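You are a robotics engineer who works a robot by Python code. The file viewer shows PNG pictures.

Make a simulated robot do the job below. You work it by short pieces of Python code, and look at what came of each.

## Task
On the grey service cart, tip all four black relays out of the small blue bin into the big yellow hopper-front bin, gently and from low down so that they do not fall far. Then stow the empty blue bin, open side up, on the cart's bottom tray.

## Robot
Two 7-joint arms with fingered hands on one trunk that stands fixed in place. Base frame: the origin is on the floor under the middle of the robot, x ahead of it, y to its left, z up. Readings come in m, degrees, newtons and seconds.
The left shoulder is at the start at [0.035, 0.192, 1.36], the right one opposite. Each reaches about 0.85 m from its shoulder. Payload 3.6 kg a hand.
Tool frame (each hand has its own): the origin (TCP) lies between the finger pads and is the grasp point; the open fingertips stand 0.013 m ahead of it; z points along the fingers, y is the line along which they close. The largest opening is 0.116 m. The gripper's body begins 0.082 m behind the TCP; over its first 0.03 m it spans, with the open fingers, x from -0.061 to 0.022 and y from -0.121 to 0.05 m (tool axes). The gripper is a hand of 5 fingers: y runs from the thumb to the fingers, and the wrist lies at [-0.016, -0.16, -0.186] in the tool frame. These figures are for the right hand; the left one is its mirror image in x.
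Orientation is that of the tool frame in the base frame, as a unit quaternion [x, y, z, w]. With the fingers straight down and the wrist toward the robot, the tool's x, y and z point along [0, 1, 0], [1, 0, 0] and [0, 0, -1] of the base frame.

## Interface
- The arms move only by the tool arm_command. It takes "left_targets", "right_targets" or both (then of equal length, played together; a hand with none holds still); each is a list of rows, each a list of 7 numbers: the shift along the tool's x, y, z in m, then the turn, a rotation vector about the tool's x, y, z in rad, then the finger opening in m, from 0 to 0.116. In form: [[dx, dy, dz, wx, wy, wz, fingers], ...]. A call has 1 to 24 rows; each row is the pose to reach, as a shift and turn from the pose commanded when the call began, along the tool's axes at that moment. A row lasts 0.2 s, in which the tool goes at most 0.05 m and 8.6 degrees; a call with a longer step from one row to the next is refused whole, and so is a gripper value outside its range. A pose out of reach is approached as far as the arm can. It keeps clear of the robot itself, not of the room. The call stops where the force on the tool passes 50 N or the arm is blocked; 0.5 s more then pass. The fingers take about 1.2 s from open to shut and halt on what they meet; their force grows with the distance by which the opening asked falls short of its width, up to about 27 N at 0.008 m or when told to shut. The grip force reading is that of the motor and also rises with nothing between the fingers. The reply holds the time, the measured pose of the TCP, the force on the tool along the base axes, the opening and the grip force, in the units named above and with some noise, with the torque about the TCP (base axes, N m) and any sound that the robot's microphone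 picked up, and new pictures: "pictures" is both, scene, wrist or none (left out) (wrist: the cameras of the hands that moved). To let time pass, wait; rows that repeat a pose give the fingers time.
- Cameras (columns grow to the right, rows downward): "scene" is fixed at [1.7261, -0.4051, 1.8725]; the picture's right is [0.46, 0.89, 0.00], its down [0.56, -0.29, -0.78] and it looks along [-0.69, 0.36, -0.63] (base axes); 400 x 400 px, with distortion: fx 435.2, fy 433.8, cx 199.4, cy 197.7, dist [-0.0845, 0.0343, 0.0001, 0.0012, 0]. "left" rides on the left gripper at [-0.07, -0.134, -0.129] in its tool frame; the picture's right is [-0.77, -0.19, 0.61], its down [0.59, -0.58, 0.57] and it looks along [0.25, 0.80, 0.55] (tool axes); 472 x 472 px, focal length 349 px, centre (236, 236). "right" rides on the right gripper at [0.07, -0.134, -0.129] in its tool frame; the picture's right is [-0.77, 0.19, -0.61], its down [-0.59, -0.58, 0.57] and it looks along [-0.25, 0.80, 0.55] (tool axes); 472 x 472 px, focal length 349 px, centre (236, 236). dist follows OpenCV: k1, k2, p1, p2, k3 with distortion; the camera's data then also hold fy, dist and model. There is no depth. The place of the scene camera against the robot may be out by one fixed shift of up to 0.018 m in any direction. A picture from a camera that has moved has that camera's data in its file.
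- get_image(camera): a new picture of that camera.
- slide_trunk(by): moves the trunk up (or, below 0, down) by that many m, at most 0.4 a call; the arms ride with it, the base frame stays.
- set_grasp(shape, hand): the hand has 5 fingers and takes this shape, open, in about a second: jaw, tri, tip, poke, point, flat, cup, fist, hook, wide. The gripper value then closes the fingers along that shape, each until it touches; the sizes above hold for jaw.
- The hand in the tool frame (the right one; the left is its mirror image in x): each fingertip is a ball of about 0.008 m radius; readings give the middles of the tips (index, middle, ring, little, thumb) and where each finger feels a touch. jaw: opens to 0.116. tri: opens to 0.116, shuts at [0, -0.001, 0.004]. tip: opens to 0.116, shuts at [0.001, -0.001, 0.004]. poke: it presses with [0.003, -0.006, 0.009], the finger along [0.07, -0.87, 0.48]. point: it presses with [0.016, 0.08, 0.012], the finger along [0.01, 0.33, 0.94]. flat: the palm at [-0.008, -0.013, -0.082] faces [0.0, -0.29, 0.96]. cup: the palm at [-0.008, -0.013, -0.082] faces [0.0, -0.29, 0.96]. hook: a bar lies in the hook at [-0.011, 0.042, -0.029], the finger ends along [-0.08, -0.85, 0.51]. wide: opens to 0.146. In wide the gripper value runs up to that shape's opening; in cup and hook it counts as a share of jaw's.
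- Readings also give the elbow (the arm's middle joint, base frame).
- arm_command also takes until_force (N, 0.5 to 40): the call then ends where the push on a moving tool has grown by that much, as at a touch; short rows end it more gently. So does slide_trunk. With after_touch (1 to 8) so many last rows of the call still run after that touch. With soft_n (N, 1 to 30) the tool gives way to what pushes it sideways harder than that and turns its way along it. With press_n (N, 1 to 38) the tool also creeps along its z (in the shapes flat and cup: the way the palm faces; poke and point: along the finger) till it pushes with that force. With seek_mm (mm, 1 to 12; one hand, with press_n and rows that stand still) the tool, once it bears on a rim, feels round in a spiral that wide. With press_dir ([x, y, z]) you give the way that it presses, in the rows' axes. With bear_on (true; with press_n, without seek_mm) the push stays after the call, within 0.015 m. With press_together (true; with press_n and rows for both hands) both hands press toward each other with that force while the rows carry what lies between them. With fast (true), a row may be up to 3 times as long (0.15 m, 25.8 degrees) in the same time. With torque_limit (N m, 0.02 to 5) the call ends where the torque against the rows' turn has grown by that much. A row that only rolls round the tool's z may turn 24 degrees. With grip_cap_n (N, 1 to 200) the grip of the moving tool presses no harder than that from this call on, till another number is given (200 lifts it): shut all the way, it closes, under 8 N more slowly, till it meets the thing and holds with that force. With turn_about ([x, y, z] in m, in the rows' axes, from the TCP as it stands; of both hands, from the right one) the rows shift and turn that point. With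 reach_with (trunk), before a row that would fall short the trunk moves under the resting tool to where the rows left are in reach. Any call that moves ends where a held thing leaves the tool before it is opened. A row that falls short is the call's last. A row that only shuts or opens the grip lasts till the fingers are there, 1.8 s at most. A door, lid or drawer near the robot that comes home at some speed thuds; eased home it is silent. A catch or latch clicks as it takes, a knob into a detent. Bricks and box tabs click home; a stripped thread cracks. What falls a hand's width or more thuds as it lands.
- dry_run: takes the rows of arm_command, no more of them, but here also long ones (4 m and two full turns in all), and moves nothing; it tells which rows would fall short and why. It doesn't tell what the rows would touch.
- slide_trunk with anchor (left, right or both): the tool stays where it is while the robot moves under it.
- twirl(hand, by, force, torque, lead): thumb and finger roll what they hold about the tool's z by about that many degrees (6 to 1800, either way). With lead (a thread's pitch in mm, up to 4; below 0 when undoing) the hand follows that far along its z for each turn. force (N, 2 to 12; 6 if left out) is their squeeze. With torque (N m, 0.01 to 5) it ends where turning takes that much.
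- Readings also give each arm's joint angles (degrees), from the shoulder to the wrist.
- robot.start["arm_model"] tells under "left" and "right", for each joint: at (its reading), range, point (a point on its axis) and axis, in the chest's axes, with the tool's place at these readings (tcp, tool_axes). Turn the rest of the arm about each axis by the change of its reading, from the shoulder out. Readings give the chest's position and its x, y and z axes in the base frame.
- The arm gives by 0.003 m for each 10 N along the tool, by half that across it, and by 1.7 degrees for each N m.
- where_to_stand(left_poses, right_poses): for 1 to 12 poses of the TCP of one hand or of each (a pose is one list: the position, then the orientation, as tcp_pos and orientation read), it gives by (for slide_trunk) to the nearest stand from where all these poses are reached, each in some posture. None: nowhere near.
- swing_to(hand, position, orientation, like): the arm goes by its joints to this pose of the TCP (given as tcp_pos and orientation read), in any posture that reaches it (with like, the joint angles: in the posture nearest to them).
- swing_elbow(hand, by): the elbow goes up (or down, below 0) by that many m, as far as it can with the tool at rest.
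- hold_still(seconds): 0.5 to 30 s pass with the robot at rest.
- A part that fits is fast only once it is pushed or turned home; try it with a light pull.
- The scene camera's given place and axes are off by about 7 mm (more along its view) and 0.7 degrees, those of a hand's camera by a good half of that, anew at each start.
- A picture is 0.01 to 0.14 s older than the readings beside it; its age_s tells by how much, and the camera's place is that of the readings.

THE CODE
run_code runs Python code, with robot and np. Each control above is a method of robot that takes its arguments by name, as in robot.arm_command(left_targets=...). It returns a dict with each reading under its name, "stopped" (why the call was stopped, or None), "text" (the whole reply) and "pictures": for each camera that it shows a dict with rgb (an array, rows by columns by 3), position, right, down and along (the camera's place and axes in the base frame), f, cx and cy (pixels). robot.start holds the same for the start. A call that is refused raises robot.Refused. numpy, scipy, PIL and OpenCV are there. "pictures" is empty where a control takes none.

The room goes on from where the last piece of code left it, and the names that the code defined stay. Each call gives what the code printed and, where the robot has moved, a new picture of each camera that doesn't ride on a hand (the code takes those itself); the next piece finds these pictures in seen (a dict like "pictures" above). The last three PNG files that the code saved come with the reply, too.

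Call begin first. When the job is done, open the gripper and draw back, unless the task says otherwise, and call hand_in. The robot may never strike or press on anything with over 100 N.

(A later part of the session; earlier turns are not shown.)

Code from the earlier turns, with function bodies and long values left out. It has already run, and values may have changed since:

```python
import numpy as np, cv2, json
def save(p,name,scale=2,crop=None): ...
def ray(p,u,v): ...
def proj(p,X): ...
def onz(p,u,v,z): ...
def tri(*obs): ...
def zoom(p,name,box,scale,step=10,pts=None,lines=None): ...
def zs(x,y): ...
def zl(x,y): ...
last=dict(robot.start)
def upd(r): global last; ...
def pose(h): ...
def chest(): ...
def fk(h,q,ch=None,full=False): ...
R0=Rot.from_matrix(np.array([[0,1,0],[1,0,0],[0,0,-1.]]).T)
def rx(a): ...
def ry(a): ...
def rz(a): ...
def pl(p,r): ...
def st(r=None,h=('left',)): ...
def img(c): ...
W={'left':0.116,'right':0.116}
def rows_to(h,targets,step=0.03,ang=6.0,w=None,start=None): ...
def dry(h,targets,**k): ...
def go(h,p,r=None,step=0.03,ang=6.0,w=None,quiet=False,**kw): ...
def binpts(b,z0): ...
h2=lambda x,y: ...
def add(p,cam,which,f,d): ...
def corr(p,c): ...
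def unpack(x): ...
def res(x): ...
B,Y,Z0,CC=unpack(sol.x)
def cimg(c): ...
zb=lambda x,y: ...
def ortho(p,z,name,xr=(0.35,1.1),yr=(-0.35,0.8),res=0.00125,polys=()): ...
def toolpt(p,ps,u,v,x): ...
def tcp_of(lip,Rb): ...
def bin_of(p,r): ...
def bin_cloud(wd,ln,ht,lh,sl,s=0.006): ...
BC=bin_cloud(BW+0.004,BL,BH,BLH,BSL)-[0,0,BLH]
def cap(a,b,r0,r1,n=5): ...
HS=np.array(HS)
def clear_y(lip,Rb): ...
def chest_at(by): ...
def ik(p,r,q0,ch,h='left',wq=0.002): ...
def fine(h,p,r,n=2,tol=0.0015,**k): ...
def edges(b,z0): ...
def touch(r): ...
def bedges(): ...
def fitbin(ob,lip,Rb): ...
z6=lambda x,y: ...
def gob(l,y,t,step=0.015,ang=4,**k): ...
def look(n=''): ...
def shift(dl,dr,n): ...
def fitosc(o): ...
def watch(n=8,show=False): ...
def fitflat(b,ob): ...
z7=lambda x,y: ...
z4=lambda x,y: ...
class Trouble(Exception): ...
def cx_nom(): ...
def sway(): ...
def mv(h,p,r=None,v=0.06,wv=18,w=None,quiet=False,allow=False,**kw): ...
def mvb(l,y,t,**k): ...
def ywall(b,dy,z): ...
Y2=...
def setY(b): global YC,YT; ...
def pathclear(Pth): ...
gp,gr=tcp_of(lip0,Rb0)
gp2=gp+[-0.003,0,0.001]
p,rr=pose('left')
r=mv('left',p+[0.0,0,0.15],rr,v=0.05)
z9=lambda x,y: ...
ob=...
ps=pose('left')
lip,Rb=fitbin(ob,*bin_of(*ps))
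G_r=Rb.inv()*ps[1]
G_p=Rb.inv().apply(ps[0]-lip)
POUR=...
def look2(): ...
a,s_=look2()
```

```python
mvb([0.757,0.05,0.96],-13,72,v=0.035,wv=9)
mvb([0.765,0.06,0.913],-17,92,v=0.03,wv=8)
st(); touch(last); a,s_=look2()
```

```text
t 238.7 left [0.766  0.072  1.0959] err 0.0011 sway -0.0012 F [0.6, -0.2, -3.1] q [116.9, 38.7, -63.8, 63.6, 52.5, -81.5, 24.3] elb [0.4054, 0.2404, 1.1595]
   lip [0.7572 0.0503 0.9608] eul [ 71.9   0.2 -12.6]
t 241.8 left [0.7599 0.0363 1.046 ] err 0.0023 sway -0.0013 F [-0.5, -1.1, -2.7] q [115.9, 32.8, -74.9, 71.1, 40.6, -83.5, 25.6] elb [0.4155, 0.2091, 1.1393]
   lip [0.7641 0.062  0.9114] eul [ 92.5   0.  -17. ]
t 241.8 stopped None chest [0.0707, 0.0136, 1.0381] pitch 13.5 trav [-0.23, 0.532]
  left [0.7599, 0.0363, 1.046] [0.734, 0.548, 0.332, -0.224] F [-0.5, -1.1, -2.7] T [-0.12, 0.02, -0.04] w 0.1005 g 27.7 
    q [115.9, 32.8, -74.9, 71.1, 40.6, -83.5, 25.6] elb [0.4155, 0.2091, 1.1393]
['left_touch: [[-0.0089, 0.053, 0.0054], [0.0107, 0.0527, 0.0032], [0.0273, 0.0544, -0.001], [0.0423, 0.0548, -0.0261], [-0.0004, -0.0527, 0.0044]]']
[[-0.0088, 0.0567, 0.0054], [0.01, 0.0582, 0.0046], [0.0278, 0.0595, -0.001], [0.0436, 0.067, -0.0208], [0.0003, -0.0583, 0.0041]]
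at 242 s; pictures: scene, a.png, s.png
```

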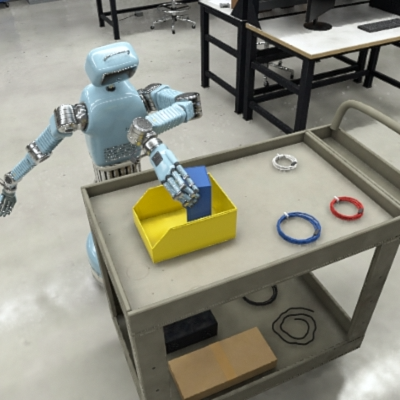

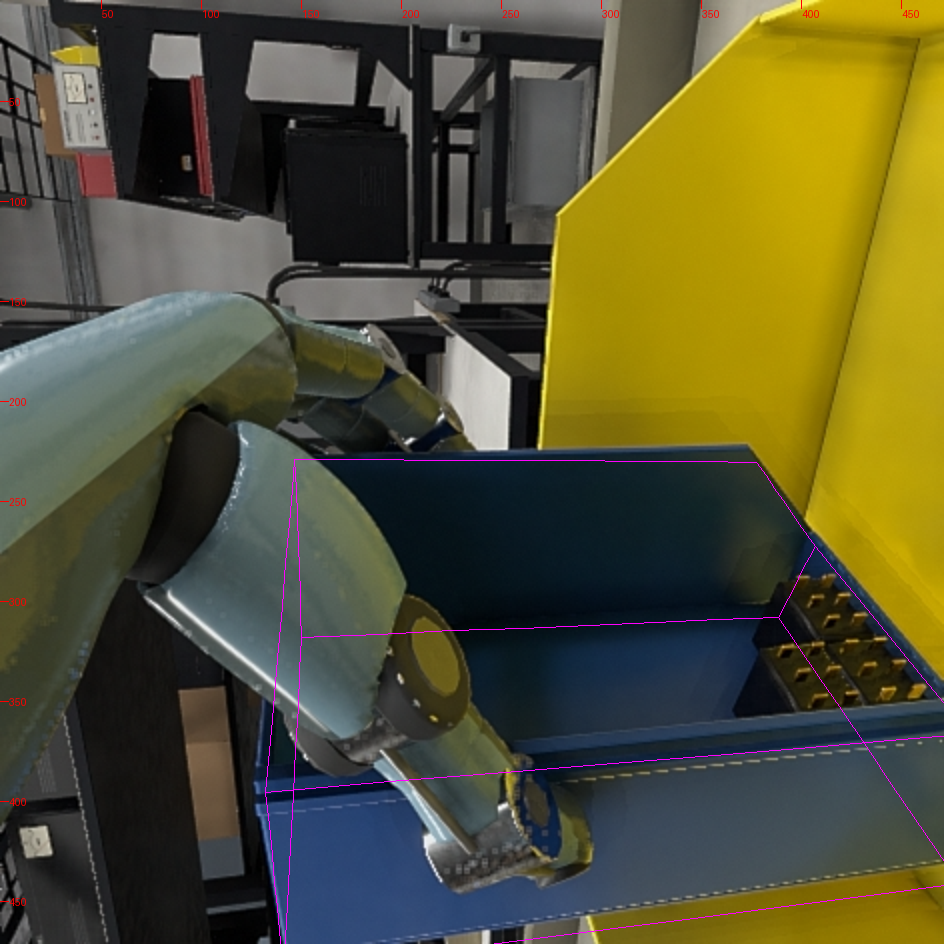

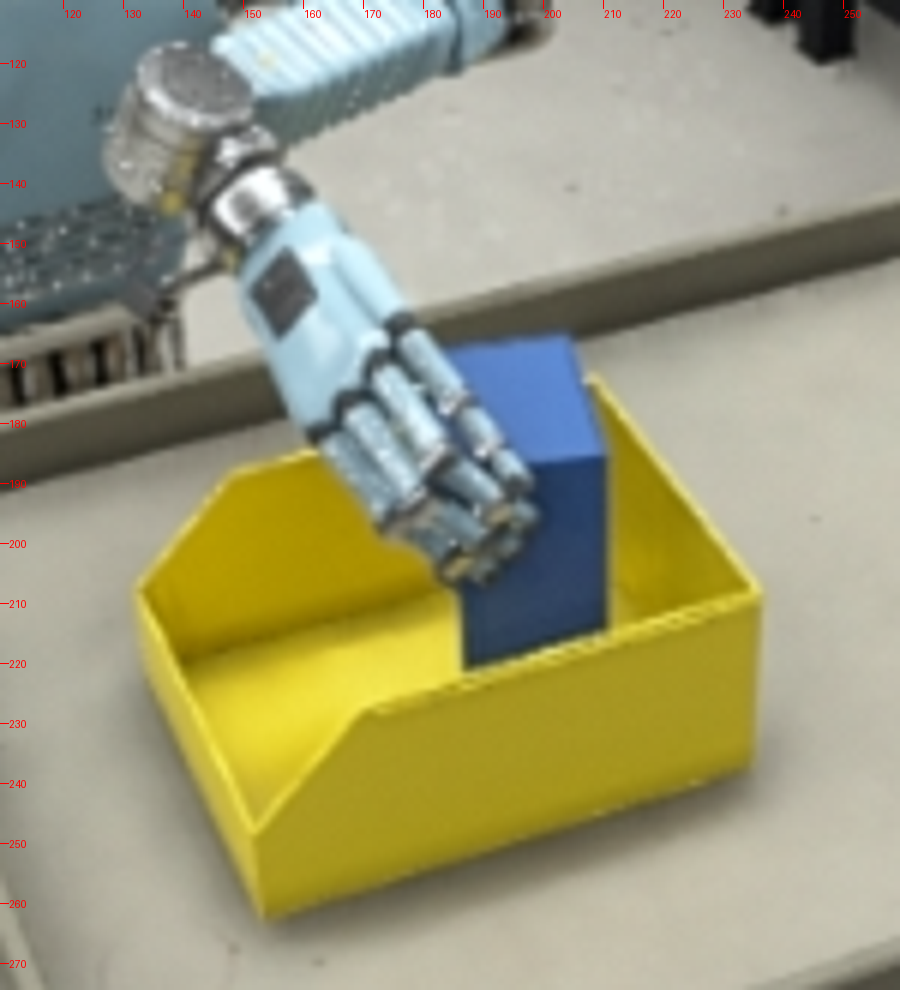

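```python
P2=[([0.765,0.06,0.912],-17,92),([0.77,0.06,0.912],-19,106),([0.773,0.06,0.916],-20,117),([0.776,0.06,0.925],-20,126),([0.778,0.06,0.94],-20,135)]
pathclear(P2)
mvb(*P2[1],v=0.02,wv=6); mvb(*P2[2],v=0.02,wv=4)
r=upd(robot.hold_still(seconds=1)); st(); touch(r); a,s_=look2()
```

```text
92 106 [0.033 0.023]
106 117 [0.025 0.021]
117 126 [0.016 0.019]
126 135 [0.015 0.018]
t 244.6 left [0.7556 0.0045 1.0374] err 0.0013 sway -0.0013 F [0.1, 0.7, -2.4] q [116.9, 26.2, -81.1, 70.4, 33.5, -86.0, 23.4] elb [0.4177, 0.1752, 1.135]
   lip [0.7708 0.0586 0.9123] eul [105.7  -0.  -19.2]
t 247.8 left [ 0.7472 -0.0154  1.0286] err 0.0021 sway -0.0014 F [0.1, 0.0, -0.7] q [117.1, 20.8, -86.8, 69.5, 27.6, -88.9, 22.0] elb [0.414, 0.1492, 1.1253]
   lip [0.7722 0.0608 0.9174] eul [117.3  -0.3 -20.2]
t 248.8 stopped None chest [0.0706, 0.0135, 1.0381] pitch 13.5 trav [-0.23, 0.532]
  left [0.7472, -0.0153, 1.0286] [0.663, 0.463, 0.494, -0.32] F [0.2, 0.3, -0.7] T [-0.04, 0.01, -0.04] w 0.1005 g 27.4 
    q [117.1, 20.8, -86.8, 69.5, 27.6, -88.9, 22.0] elb [0.414, 0.1449, 1.1246]
['left_touch: [[-0.0077, 0.0529, 0.0048], [0.0094, 0.0531, 0.0043], [0.0266, 0.0539, -0.0008], [0.0423, 0.0548, -0.027], [-0.0011, -0.0515, 0.0036]]']
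[[-0.0091, 0.0572, 0.0049], [0.01, 0.0582, 0.0046], [0.0265, 0.0593, -0.0009], [0.0436, 0.067, -0.0208], [-0.0012, -0.0573, 0.004]]
at 249 s; pictures: scene, a.png, s.png
```

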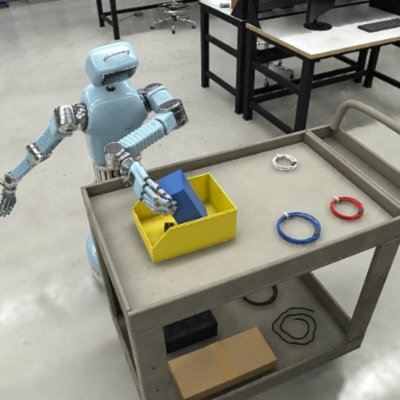

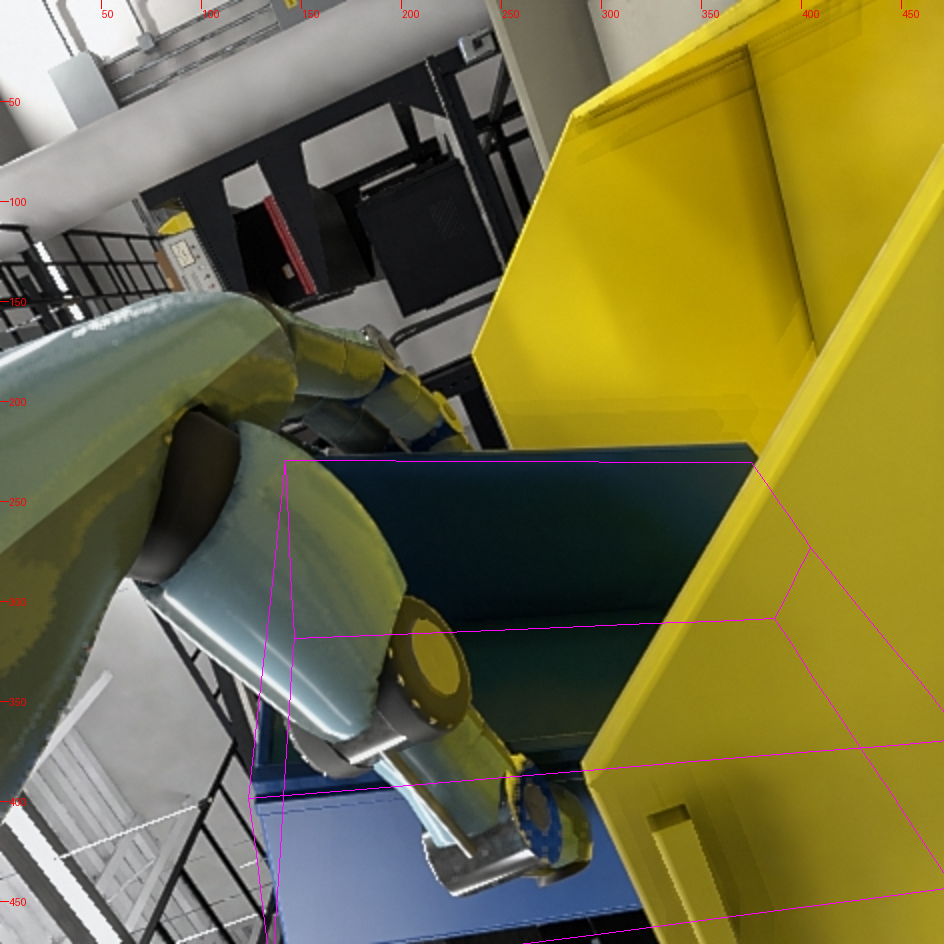

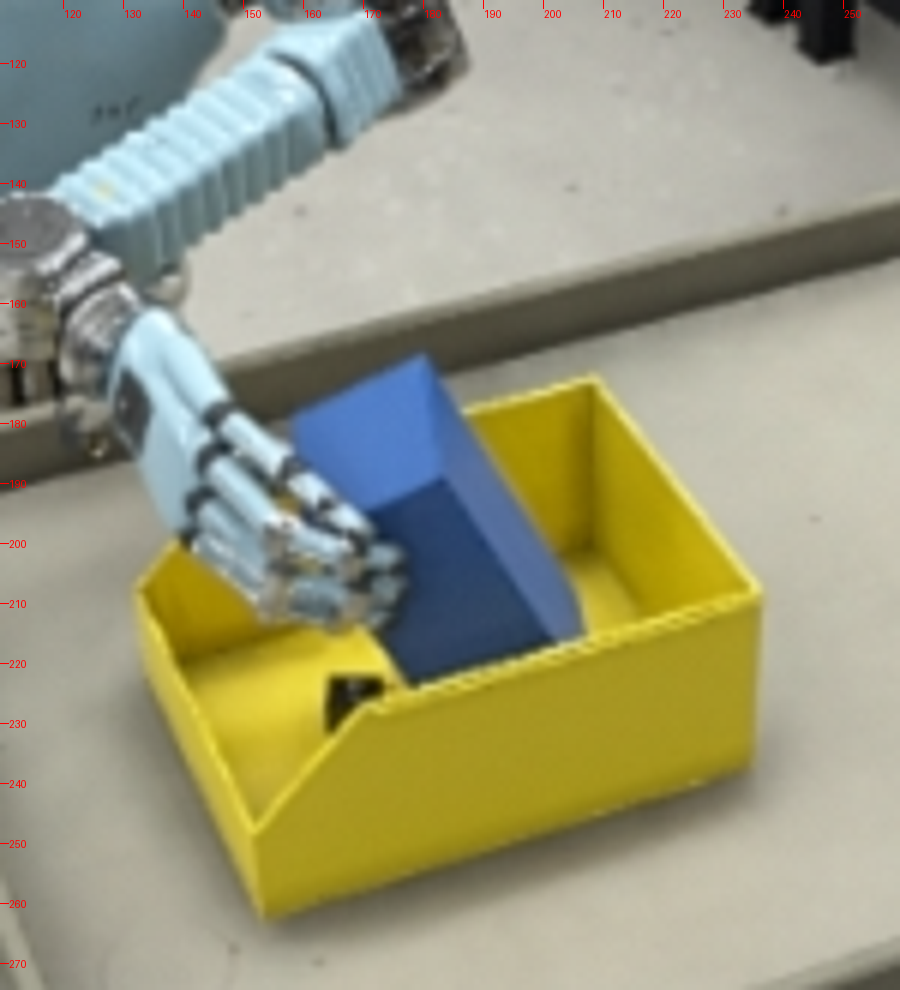

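```python
mvb(*P2[3],v=0.015,wv=5); mvb(*P2[4],v=0.015,wv=5)
r=upd(robot.hold_still(seconds=1.5)); st(); touch(r)
mvb([0.778,0.065,0.955],-20,136,v=0.012,wv=5)
r=upd(robot.hold_still(seconds=1.5)); st(); touch(r); a,s_=look2()
```

```text
t 250.7 left [ 0.7488 -0.0326  1.023 ] err 0.0027 sway -0.0018 F [-0.8, -0.7, -0.6] q [118.1, 15.3, -92.4, 64.9, 25.8, -89.5, 20.0] elb [0.4109, 0.1179, 1.1173]
   lip [0.7781 0.0583 0.9246] eul [125.7   0.1 -20.1]
t 253.1 left [ 0.7433 -0.0428  1.0204] err 0.0022 sway -0.0019 F [0.2, -0.4, -0.4] q [117.9, 11.2, -97.1, 62.7, 22.0, -91.3, 17.5] elb [0.4076, 0.0994, 1.1062]
   lip [0.7778 0.0621 0.9392] eul [135.2   0.1 -20. ]
t 254.6 stopped None chest [0.0701, 0.014, 1.0389] pitch 13.6 trav [-0.23, 0.532]
  left [0.7434, -0.043, 1.0202] [0.581, 0.403, 0.589, -0.391] F [-0.2, 0.0, -1.0] T [-0.04, 0.02, 0.01] w 0.1005 g 27.4 
    q [117.9, 11.2, -97.1, 62.6, 22.0, -91.3, 17.5] elb [0.4076, 0.0994, 1.1062]
['left_touch: [[-0.0094, 0.053, 0.0045], [0.0101, 0.0528, 0.0034], [0.0275, 0.054, -0.002], [0.0425, 0.0549, -0.0267], [-0.001, -0.0524, 0.0044]]']
[[-0.0091, 0.0572, 0.0049], [0.01, 0.0582, 0.0046], [0.0265, 0.0593, -0.0009], [0.0436, 0.067, -0.0208], [-0.0012, -0.0573, 0.004]]
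t 256.5 left [ 0.7418 -0.04    1.0378] err 0.0034 sway -0.0019 F [1.1, -0.2, -0.8] q [119.0, 12.1, -96.6, 63.3, 22.2, -91.4, 15.9] elb [0.4087, 0.1016, 1.1187]
   lip [0.7767 0.0657 0.9578] eul [135.9  -0.  -20. ]
t 258.0 stopped None chest [0.0701, 0.014, 1.0389] pitch 13.6 trav [-0.23, 0.532]
  left [0.7413, -0.0422, 1.036] [0.578, 0.401, 0.593, -0.393] F [0.3, -0.7, -2.0] T [-0.01, 0.0, 0.01] w 0.1005 g 26.9 
    q [119.0, 12.1, -96.6, 63.5, 22.2, -91.5, 16.0] elb [0.4087, 0.1016, 1.1187]
['left_touch: [[-0.0088, 0.0527, 0.0052], [0.0103, 0.0527, 0.0033], [0.0273, 0.0535, -0.0008], [0.0433, 0.0548, -0.026], [-0.0011, -0.0524, 0.0044]]']
[[-0.0091, 0.0572, 0.0049], [0.01, 0.0582, 0.0046], [0.0265, 0.0593, -0.0009], [0.0436, 0.067, -0.0208], [-0.0012, -0.0573, 0.004]]
at 258 s; pictures: scene, a.png, s.png
```

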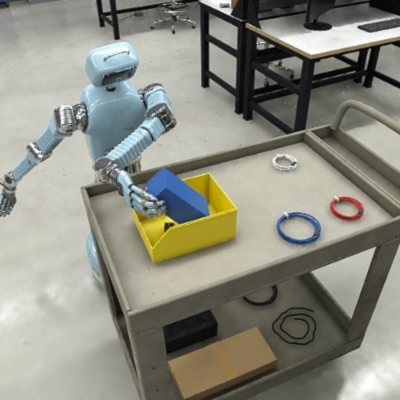

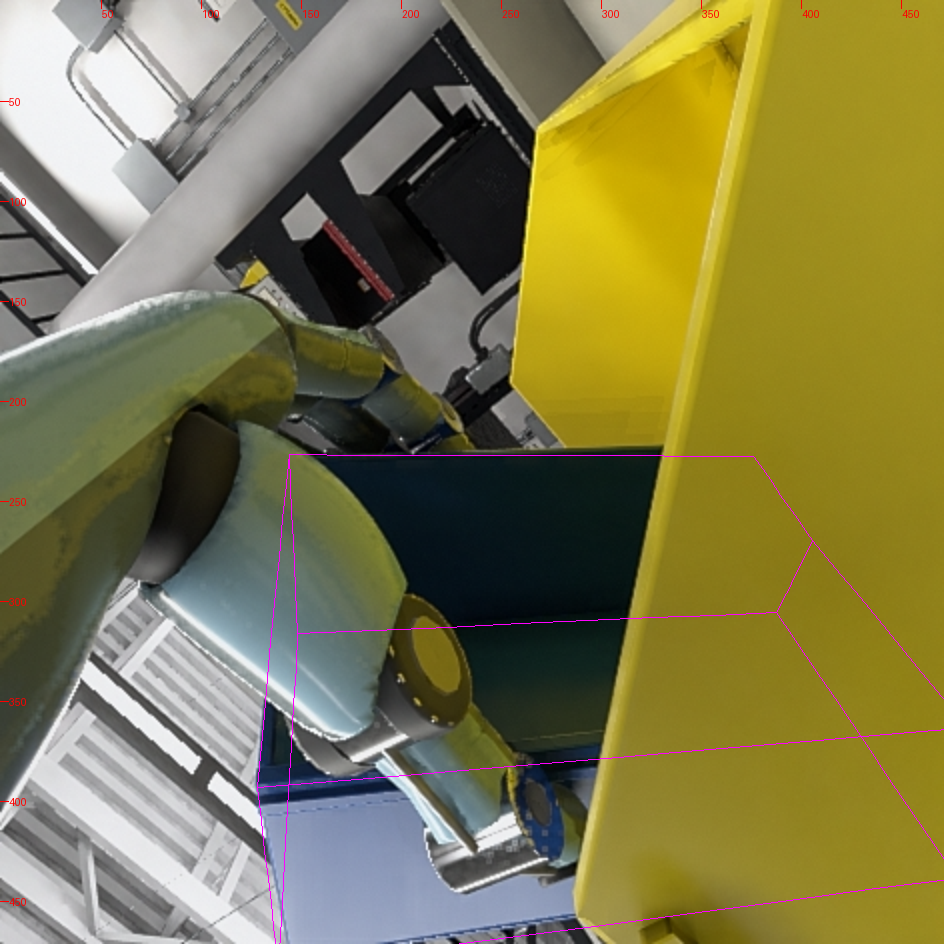

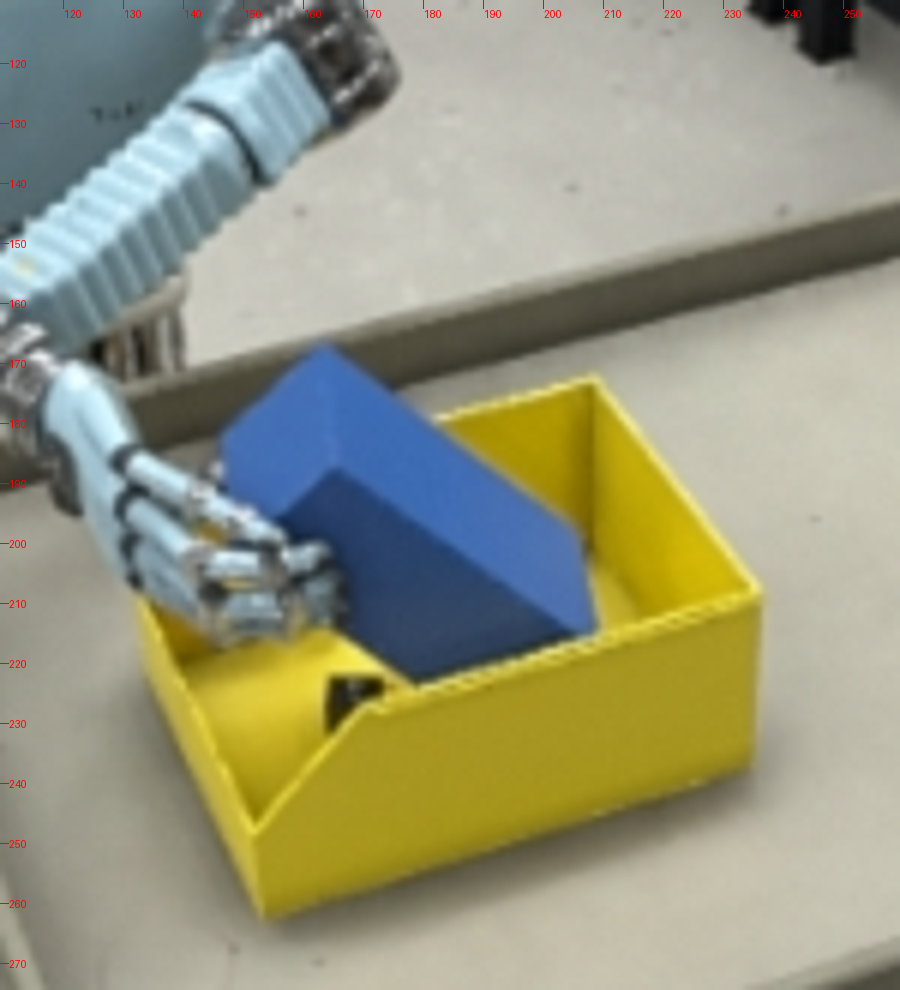

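```python
P3=[([0.777,0.065,0.957],-20,136),([0.77,0.06,0.96],-19,110),([0.757,0.05,0.975],-13,80),([0.748,0.045,1.03],-5,50)]
pathclear(P3)
mvb(*P3[1],v=0.03,wv=10); mvb(*P3[2],v=0.03,wv=10)
a,s_=look2(); save(a,'a.png')
```

```text
136 110 [0.02  0.019]
110 80 [0.064 0.024]
80 50 [0.092 0.037]
t 261.0 left [ 0.7537 -0.0006  1.0795] err 0.0030 sway -0.0011 F [-0.8, -0.1, -0.7] q [121.5, 24.3, -82.1, 66.2, 35.3, -86.8, 18.7] elb [0.4092, 0.1581, 1.1539]
   lip [0.7711 0.0623 0.9589] eul [110.    0.1 -18.7]
t 264.4 left [0.7597 0.0518 1.1135] err 0.0024 sway -0.0011 F [-0.6, -0.1, -1.7] q [119.9, 34.1, -66.0, 61.8, 48.0, -84.4, 21.9] elb [0.4087, 0.2134, 1.1648]
   lip [0.7566 0.0487 0.9765] eul [ 80.   -0.5 -13.2]
at 264 s; pictures: scene, s.png, a.png
```

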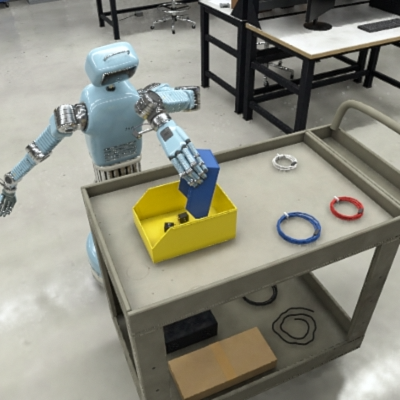

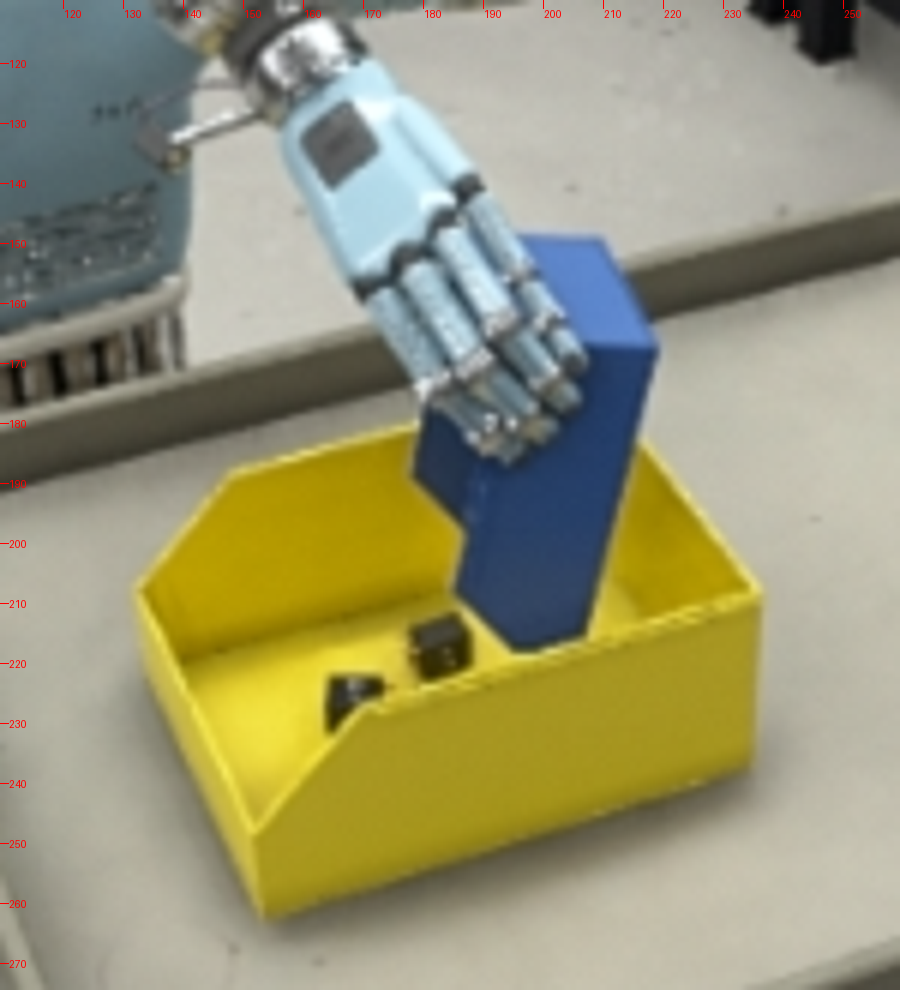

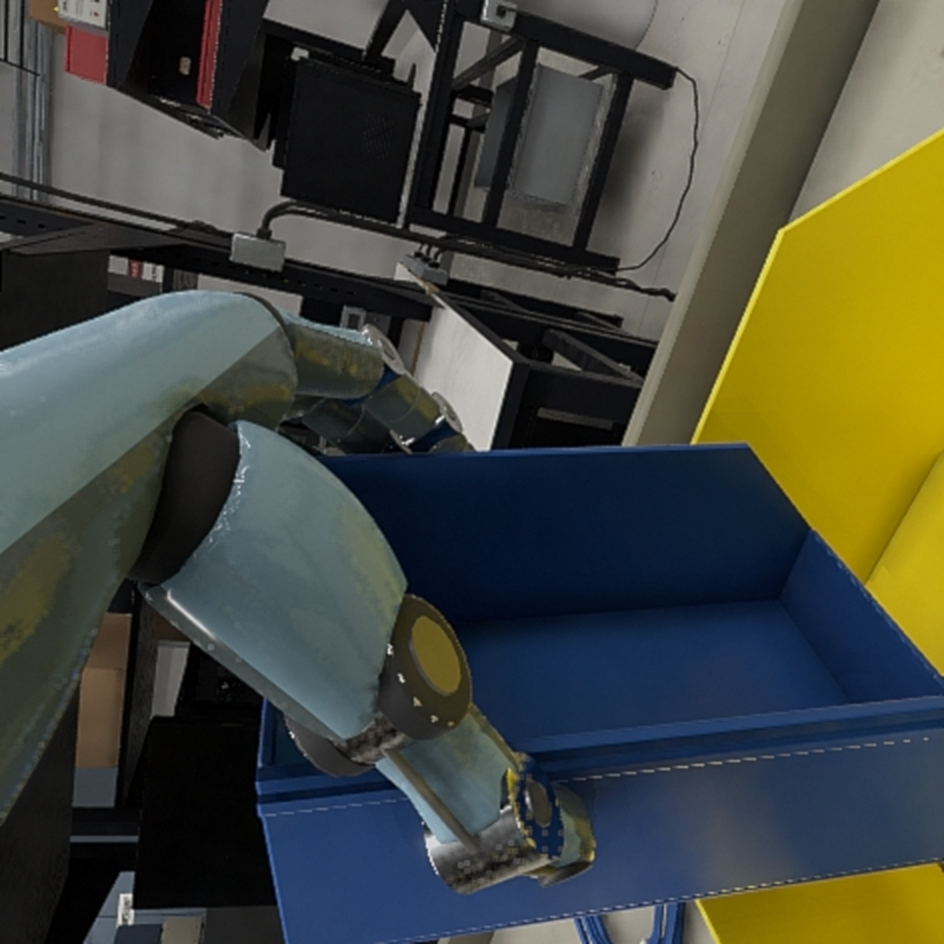

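```python
mvb([0.748,0.045,1.03],-5,50,v=0.04,wv=12,quiet=True); mvb([0.725,0.06,1.075],-2,30,v=0.04,wv=12,quiet=True); 
mvb([0.66,0.14,1.10],0,5,v=0.05,wv=12); 
a=cimg('left'); s_=cimg('scene'); save(a,'a.png'); zoom(s_,'s.png',(110,100,290,275),6)
```

```text
lip [0.7489 0.0464 1.0293] eul [50.1  0.1 -5. ]
   lip [0.7257 0.0591 1.0755] eul [29.8  0.1 -1.8]
t 273.1 left [0.6635 0.2728 1.1305] err 0.0014 sway -0.0010 F [0.1, 0.2, -0.2] q [78.9, 82.1, -24.2, 84.8, 96.0, -66.8, 45.1] elb [0.2731, 0.4699, 1.0861]
   lip [0.6604 0.1394 1.0988] eul [ 5.  -0.   0.1]
at 273 s; pictures: scene, a.png, s.png
```

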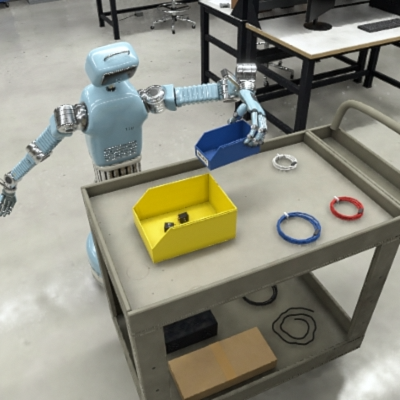

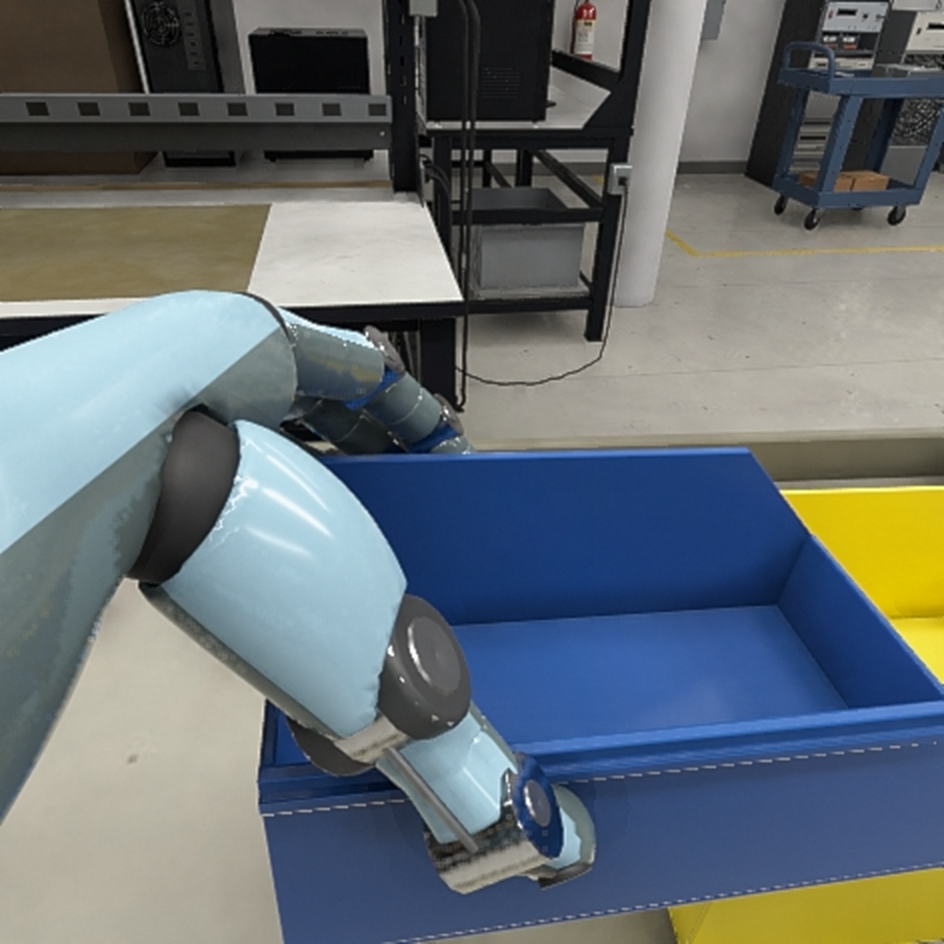

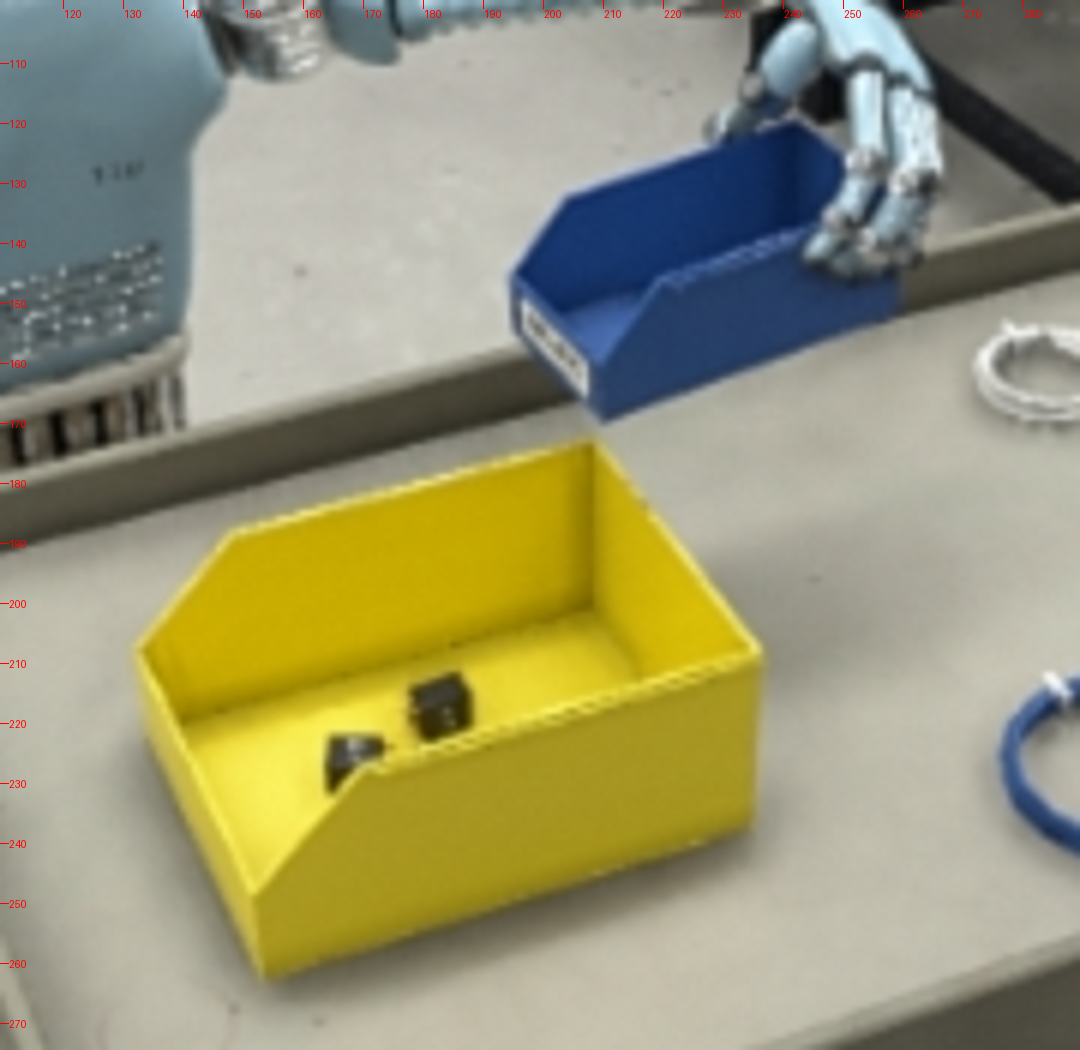

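```python
T=[([0.58,0.18,1.15],ry(20)*rx(5)*G_r),([0.57,0.11,1.14],ry(40)*rx(5)*G_r)]
t=dry('left',T); print(t)
for p,r in T: print(clear_y(*bin_of(p,r))[::2])
if t.startswith('every'):
    mv('left',*T[0],wv=12); mv('left',*T[1],wv=12)
    a=cimg('left'); save(a,'a.png')
```

```text
every row is in reach
left fingertips at the last pose, as now bent (base frame): [[0.613, 0.102, 1.105], [0.606, 0.117, 1.096], [0.602, 0.134, 1.091], [0.608, 0.159, 1.09], [0.522, 0.105, 1.176]]
(np.float64(0.105), np.float64(0.072))
(np.float64(0.081), np.float64(0.087))
t 275.8 left [0.5779 0.18   1.1519] err 0.0028 sway -0.0009 F [-0.7, 0.0, -0.7] q [96.5, 76.6, -30.3, 91.0, 98.9, -90.9, 69.3] elb [0.3038, 0.438, 1.1263]
t 278.0 left [0.5713 0.1112 1.14  ] err 0.0018 sway -0.0010 F [0.2, -1.0, -0.2] q [107.4, 61.5, -38.4, 77.0, 101.9, -104.6, 78.8] elb [0.3606, 0.3676, 1.1464]
at 278 s; pictures: scene, a.png
```

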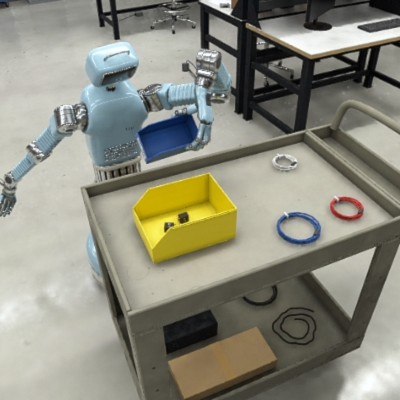

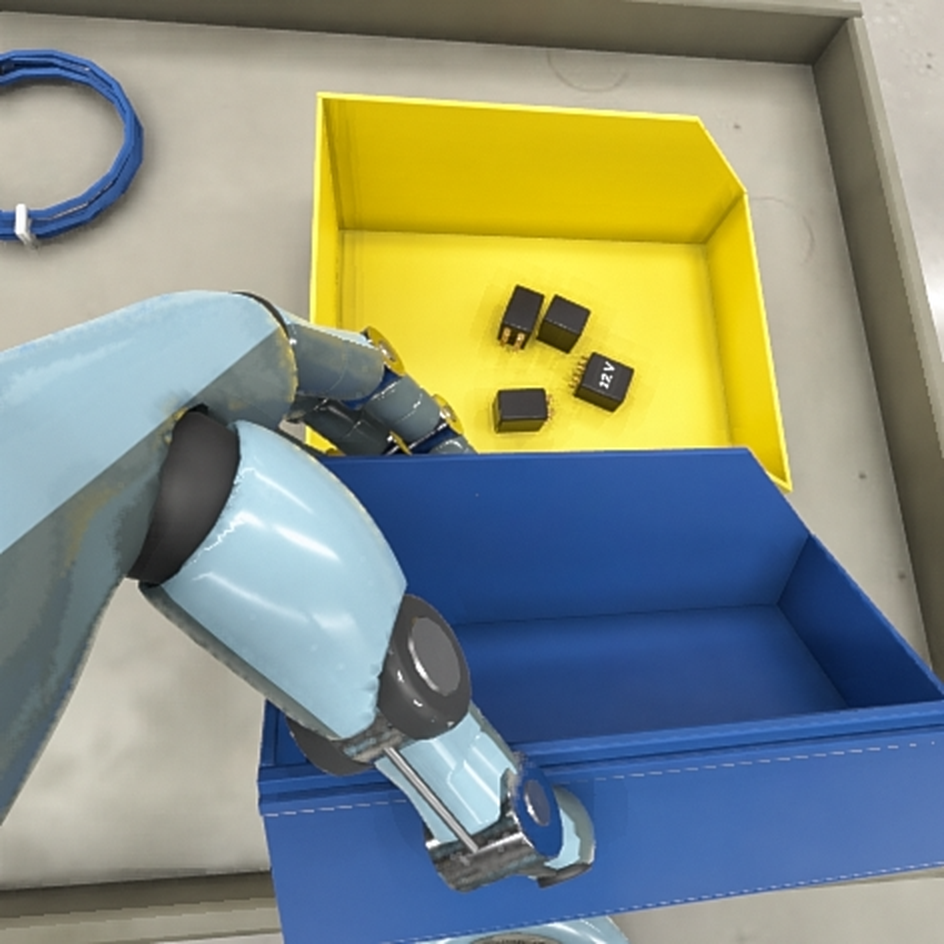

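```python
Y3=fitflat(Y2,[(a,'bt_far',h2(317,92)),(a,'sl_far',h2(699,115)),(a,'lip_far',h2(748,191)),(a,'lip_near',h2(791,490))]); print('yellow off by',Y3[:3]-Y[:3])
mv('left',[0.57,0.22,1.15],ry(15)*G_r,wv=14)
mv('left',[0.55,0.42,1.10],rz(25)*G_r,wv=14)
for i in range(2):
    r=upd(robot.slide_trunk(by=0.11,anchor='left')); st(h=('left','right'))
    if r['stopped'] or abs(sway())>0.008: break
o=watch(4)
T=[([0.42,0.52,1.07],rz(40)*G_r),([0.27,0.55,1.05],rz(45)*G_r),([0.26,0.55,0.9],rz(45)*G_r),([0.26,0.55,0.72],rz(45)*G_r)]
print(dry('left',T))
```

```text
[ 0.7484  0.0216 -4.0234] rms 0.6831519107100661
yellow off by [-0.0025 -0.0001 -4.1659]
t 280.5 left [0.5697 0.2185 1.1494] err 0.0016 sway -0.0011 F [-0.1, -0.1, -0.6] q [84.2, 85.8, -22.9, 95.4, 104.2, -81.5, 65.8] elb [0.2568, 0.4697, 1.111]
t 285.3 left [0.5503 0.4209 1.0981] err 0.0021 sway -0.0012 F [0.0, 0.8, -0.7] q [63.0, 133.3, -48.7, 108.1, 131.4, -26.5, 44.7] elb [0.0533, 0.4587, 1.2097]
t 287.6 stopped None chest [0.0383, 0.0149, 1.1475] pitch 7.1 trav [-0.34, 0.422]
  left [0.5501, 0.4206, 1.0977] [0.483, 0.786, -0.2, 0.329] F [0.4, 0.1, -1.2] T [0.04, 0.0, -0.03] w 0.1013 g 27.0 
    q [36.3, 123.5, -44.1, 110.6, 115.7, -8.0, 54.6] elb [0.0646, 0.4811, 1.3004]
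  right [-0.3125, -0.5949, 0.5382] [-0.509, 0.722, -0.468, -0.008] F [0.5, -0.1, -0.5] T [-0.03, 0.01, -0.01] w 0.1157 g 0.1 
    q [-44.1, 30.6, 3.3, 33.9, -65.7, 5.0, -75.1] elb [-0.1694, -0.32, 0.9703]
t 292.0 stopped None chest [0.0163, 0.0147, 1.2545] pitch 3.0 trav [-0.45, 0.313]
  left [0.5499, 0.4211, 1.0988] [0.482, 0.787, -0.2, 0.33] F [-0.2, 0.7, -1.7] T [0.04, 0.03, 0.0] w 0.1009 g 27.2 
    q [10.4, 104.6, -26.6, 106.7, 46.8, -9.2, 109.4] elb [0.0737, 0.511, 1.3245]
  right [-0.3127, -0.6094, 0.648] [-0.509, 0.722, -0.468, -0.008] F [0.6, -0.2, 0.6] T [-0.01, 0.0, -0.01] w 0.1157 g 0.0 
    q [-46.8, 41.0, -21.6, 38.5, -56.4, -2.3, -59.6] elb [-0.1798, -0.3516, 1.099]
t 292.5 rms 0.0001 T 1.10 mean 0.016 amp 0.0020 left [0.5497 0.4211 1.0992] [0.0003 0.0004 0.0003]
every row is in reach
left fingertips at the last pose, as now bent (base frame): [[0.307, 0.587, 0.722], [0.298, 0.597, 0.709], [0.287, 0.609, 0.701], [0.274, 0.633, 0.704], [0.224, 0.507, 0.716]]
at 294 s; pictures: scene
```

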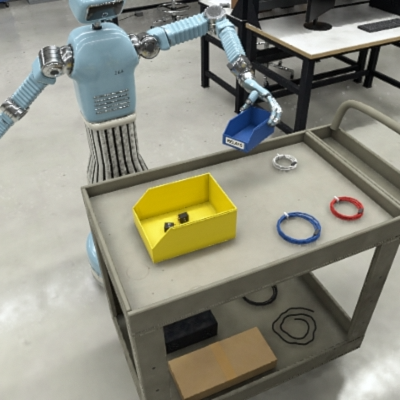

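```python
r=upd(robot.swing_elbow(hand='left',by=-0.18)); st(); print(r['text'].split('\n')[-1]); o=watch(3)
print(dry('left',T))
q=last['left_joint angles']
for p,r in T:
    q,e=ik(p,r,q,chest()); print(q.round(0),round(e,3),fk('left',q,full=True)[2][[3,5]].ravel())
```

```text
t 296.0 stopped None chest [0.0151, 0.016, 1.2558] pitch 2.9 trav [-0.447, 0.315]
  left [0.5489, 0.421, 1.0983] [0.482, 0.786, -0.198, 0.332] F [-0.5, -0.3, -1.1] T [-0.03, 0.01, -0.01] w 0.1009 g 26.9 
    q [0.8, 68.6, 13.7, 105.9, 65.1, -44.0, 60.7] elb [0.0609, 0.4983, 1.1462]
stops so far: 3
t 296.5 rms 0.0000 T 1.57 mean 0.017 amp 0.0012 left [0.5514 0.4205 1.0996] [0.001  0.0006 0.0009]
every row is in reach
left fingertips at the last pose, as now bent (base frame): [[0.304, 0.587, 0.722], [0.295, 0.596, 0.709], [0.284, 0.608, 0.701], [0.271, 0.632, 0.704], [0.221, 0.507, 0.716]]
[-27.  54.  40. 116.  61. -47.  59.] 0.0 [-0.0686  0.4665  1.1081  0.2043  0.5191  1.1887]
[-47.  36.  57. 123.  79. -44.  38.] 0.0 [-0.186   0.3835  1.1054  0.0553  0.5303  1.1687]
[-38.  23.  43. 107.  83. -37.   9.] 0.0 [-0.1634  0.3307  1.0384  0.0453  0.5302  1.0188]
[-18.  13.  49.  69.  98. -43. -39.] 0.001 [-0.0654  0.2966  0.9688  0.0453  0.5302  0.8389]
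at 298 s; pictures: scene
```

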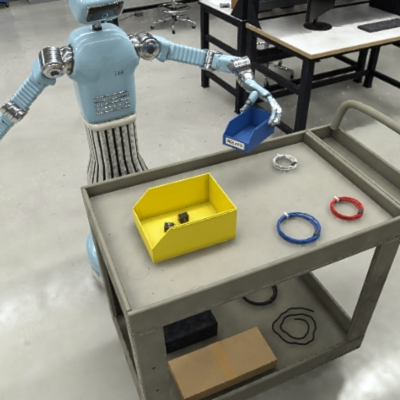

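```python
mv('left',*T[0],wv=14); mv('left',*T[1],wv=14)
def cart_x(y): return 0.4195+0.0658*(y+0.227)-0.008
def gap():
    p,r=pose('left'); lip,Rb=bin_of(p,r); pts=np.vstack([lip+Rb.apply(BC),p+r.apply(HS[:,:3])+np.outer(HS[:,3],[1,0,0])])
    return round(float((cart_x(pts[:,1])-pts[:,0]).min()),3),round(float(pts[:,2].min()),3),round(float(pts[:,2].max()),3)
print(gap())
a=cimg('left'); save(a,'a.png')
```

```text
t 302.8 left [0.4185 0.5205 1.0696] err 0.0016 sway -0.0007 F [0.2, -0.3, -1.9] q [-30.0, 56.6, 39.9, 116.7, 61.4, -43.2, 61.1] elb [-0.0757, 0.4707, 1.1262]
t 307.9 left [0.2695 0.5514 1.0497] err 0.0015 sway 0.0007 F [-1.1, 1.0, -2.2] q [-51.0, 38.4, 54.7, 122.5, 80.4, -38.9, 38.7] elb [-0.1957, 0.3892, 1.1282]
(0.057, 0.991, 1.189)
at 308 s; pictures: scene, a.png
```

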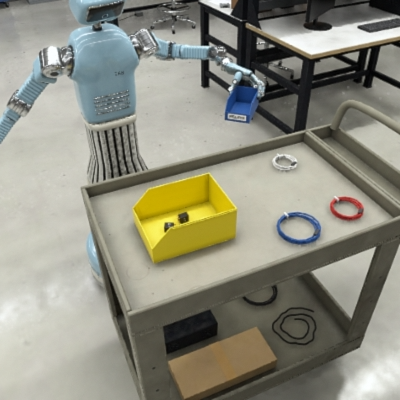

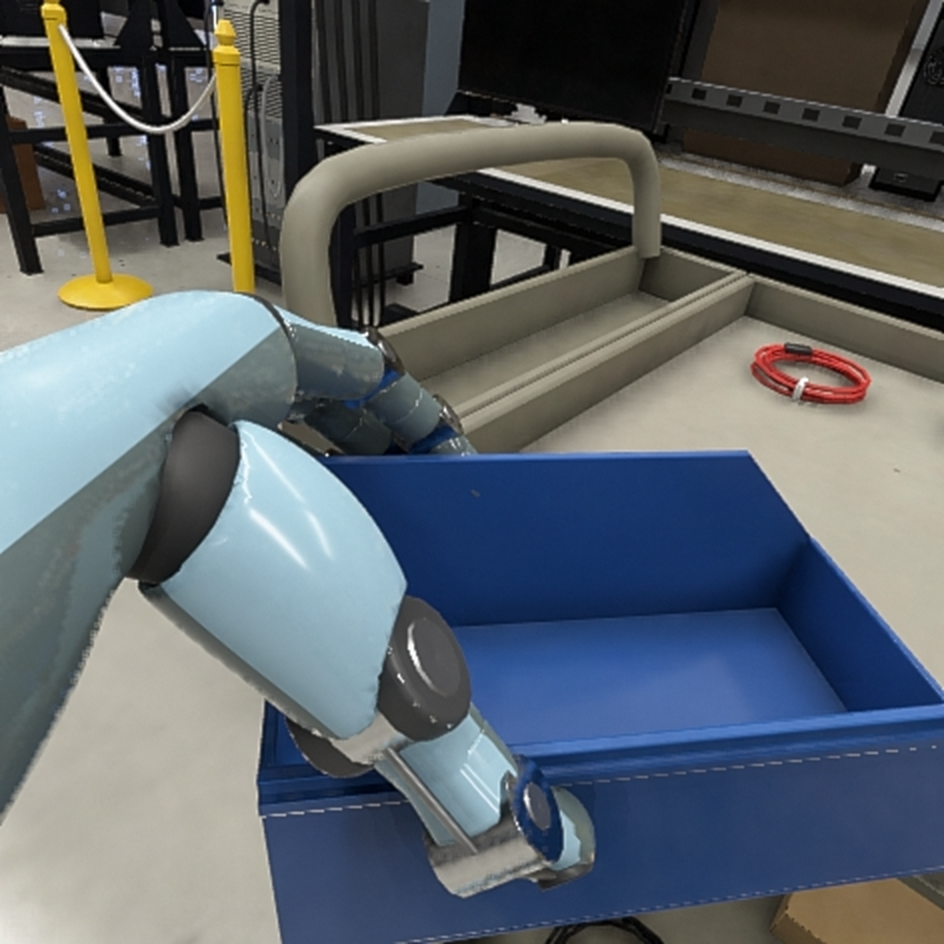

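```python
mv('left',*T[2]); mv('left',*T[3]); print(gap())
for i in range(2):
    r=upd(robot.slide_trunk(by=-0.1)); st(h=('left','right')); print(gap(),sway())
    if r['stopped'] or abs(sway())>0.008: break
o=watch(4)
a=cimg('left'); save(a,'a.png')
```

```text
t 313.0 left [0.2603 0.5474 0.8994] err 0.0027 sway 0.0000 F [-0.8, 0.6, -1.2] q [-42.1, 27.2, 38.9, 107.1, 86.4, -30.5, 9.3] elb [-0.1764, 0.3491, 1.0623]
t 318.5 left [0.2596 0.5508 0.7207] err 0.0011 sway -0.0003 F [0.4, -0.3, -1.6] q [-21.5, 16.4, 42.0, 69.7, 105.6, -38.2, -40.3] elb [-0.0807, 0.3101, 0.9797]
(0.068, 0.661, 0.861)
t 319.7 stopped None chest [0.0217, 0.0123, 1.2296] pitch 3.9 trav [-0.422, 0.34]
  left [0.2591, 0.5497, 0.697] [0.339, 0.86, -0.138, 0.355] F [0.0, 0.3, -0.3] T [0.1, 0.06, 0.09] w 0.1007 g 26.4 
    q [-21.1, 16.4, 42.3, 69.4, 106.4, -38.6, -40.9] elb [-0.0776, 0.3089, 0.9538]
  right [-0.2796, -0.6285, 0.6037] [-0.514, 0.726, -0.455, 0.029] F [6.6, 2.6, -2.9] T [-0.32, 0.4, -0.5] w 0.1157 g 0.1 
    q [-36.3, 30.2, 28.7, 22.5, -88.8, 18.6, -80.4] elb [-0.144, -0.3323, 1.0236]
(0.068, 0.637, 0.837) 0.0020348571428571334
t 320.7 stopped None chest [0.0207, 0.0132, 1.2285] pitch 3.9 trav [-0.421, 0.342]
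  left [0.2589, 0.5508, 0.6955] [0.339, 0.859, -0.138, 0.358] F [1.0, -0.4, -1.8] T [0.04, 0.07, -0.01] w 0.1007 g 26.7 
    q [-21.1, 16.3, 42.4, 69.4, 106.5, -38.7, -41.1] elb [-0.0781, 0.3095, 0.9554]
  right [-0.2812, -0.6437, 0.6134] [-0.473, 0.729, -0.494, 0.012] F [2.3, -0.9, 0.2] T [-0.02, 0.1, -0.17] w 0.1157 g 0.0 
    q [-34.7, 29.2, 41.4, 21.2, -94.2, 19.6, -81.6] elb [-0.1377, -0.3339, 1.0171]
(0.068, 0.637, 0.835) 0.0008590290178571332
t 321.2 rms 0.0003 T 2.29 mean 0.019 amp 0.0013 left [0.2585 0.5517 0.6945] [0.0016 0.002  0.0021]
at 323 s; pictures: scene, a.png
```

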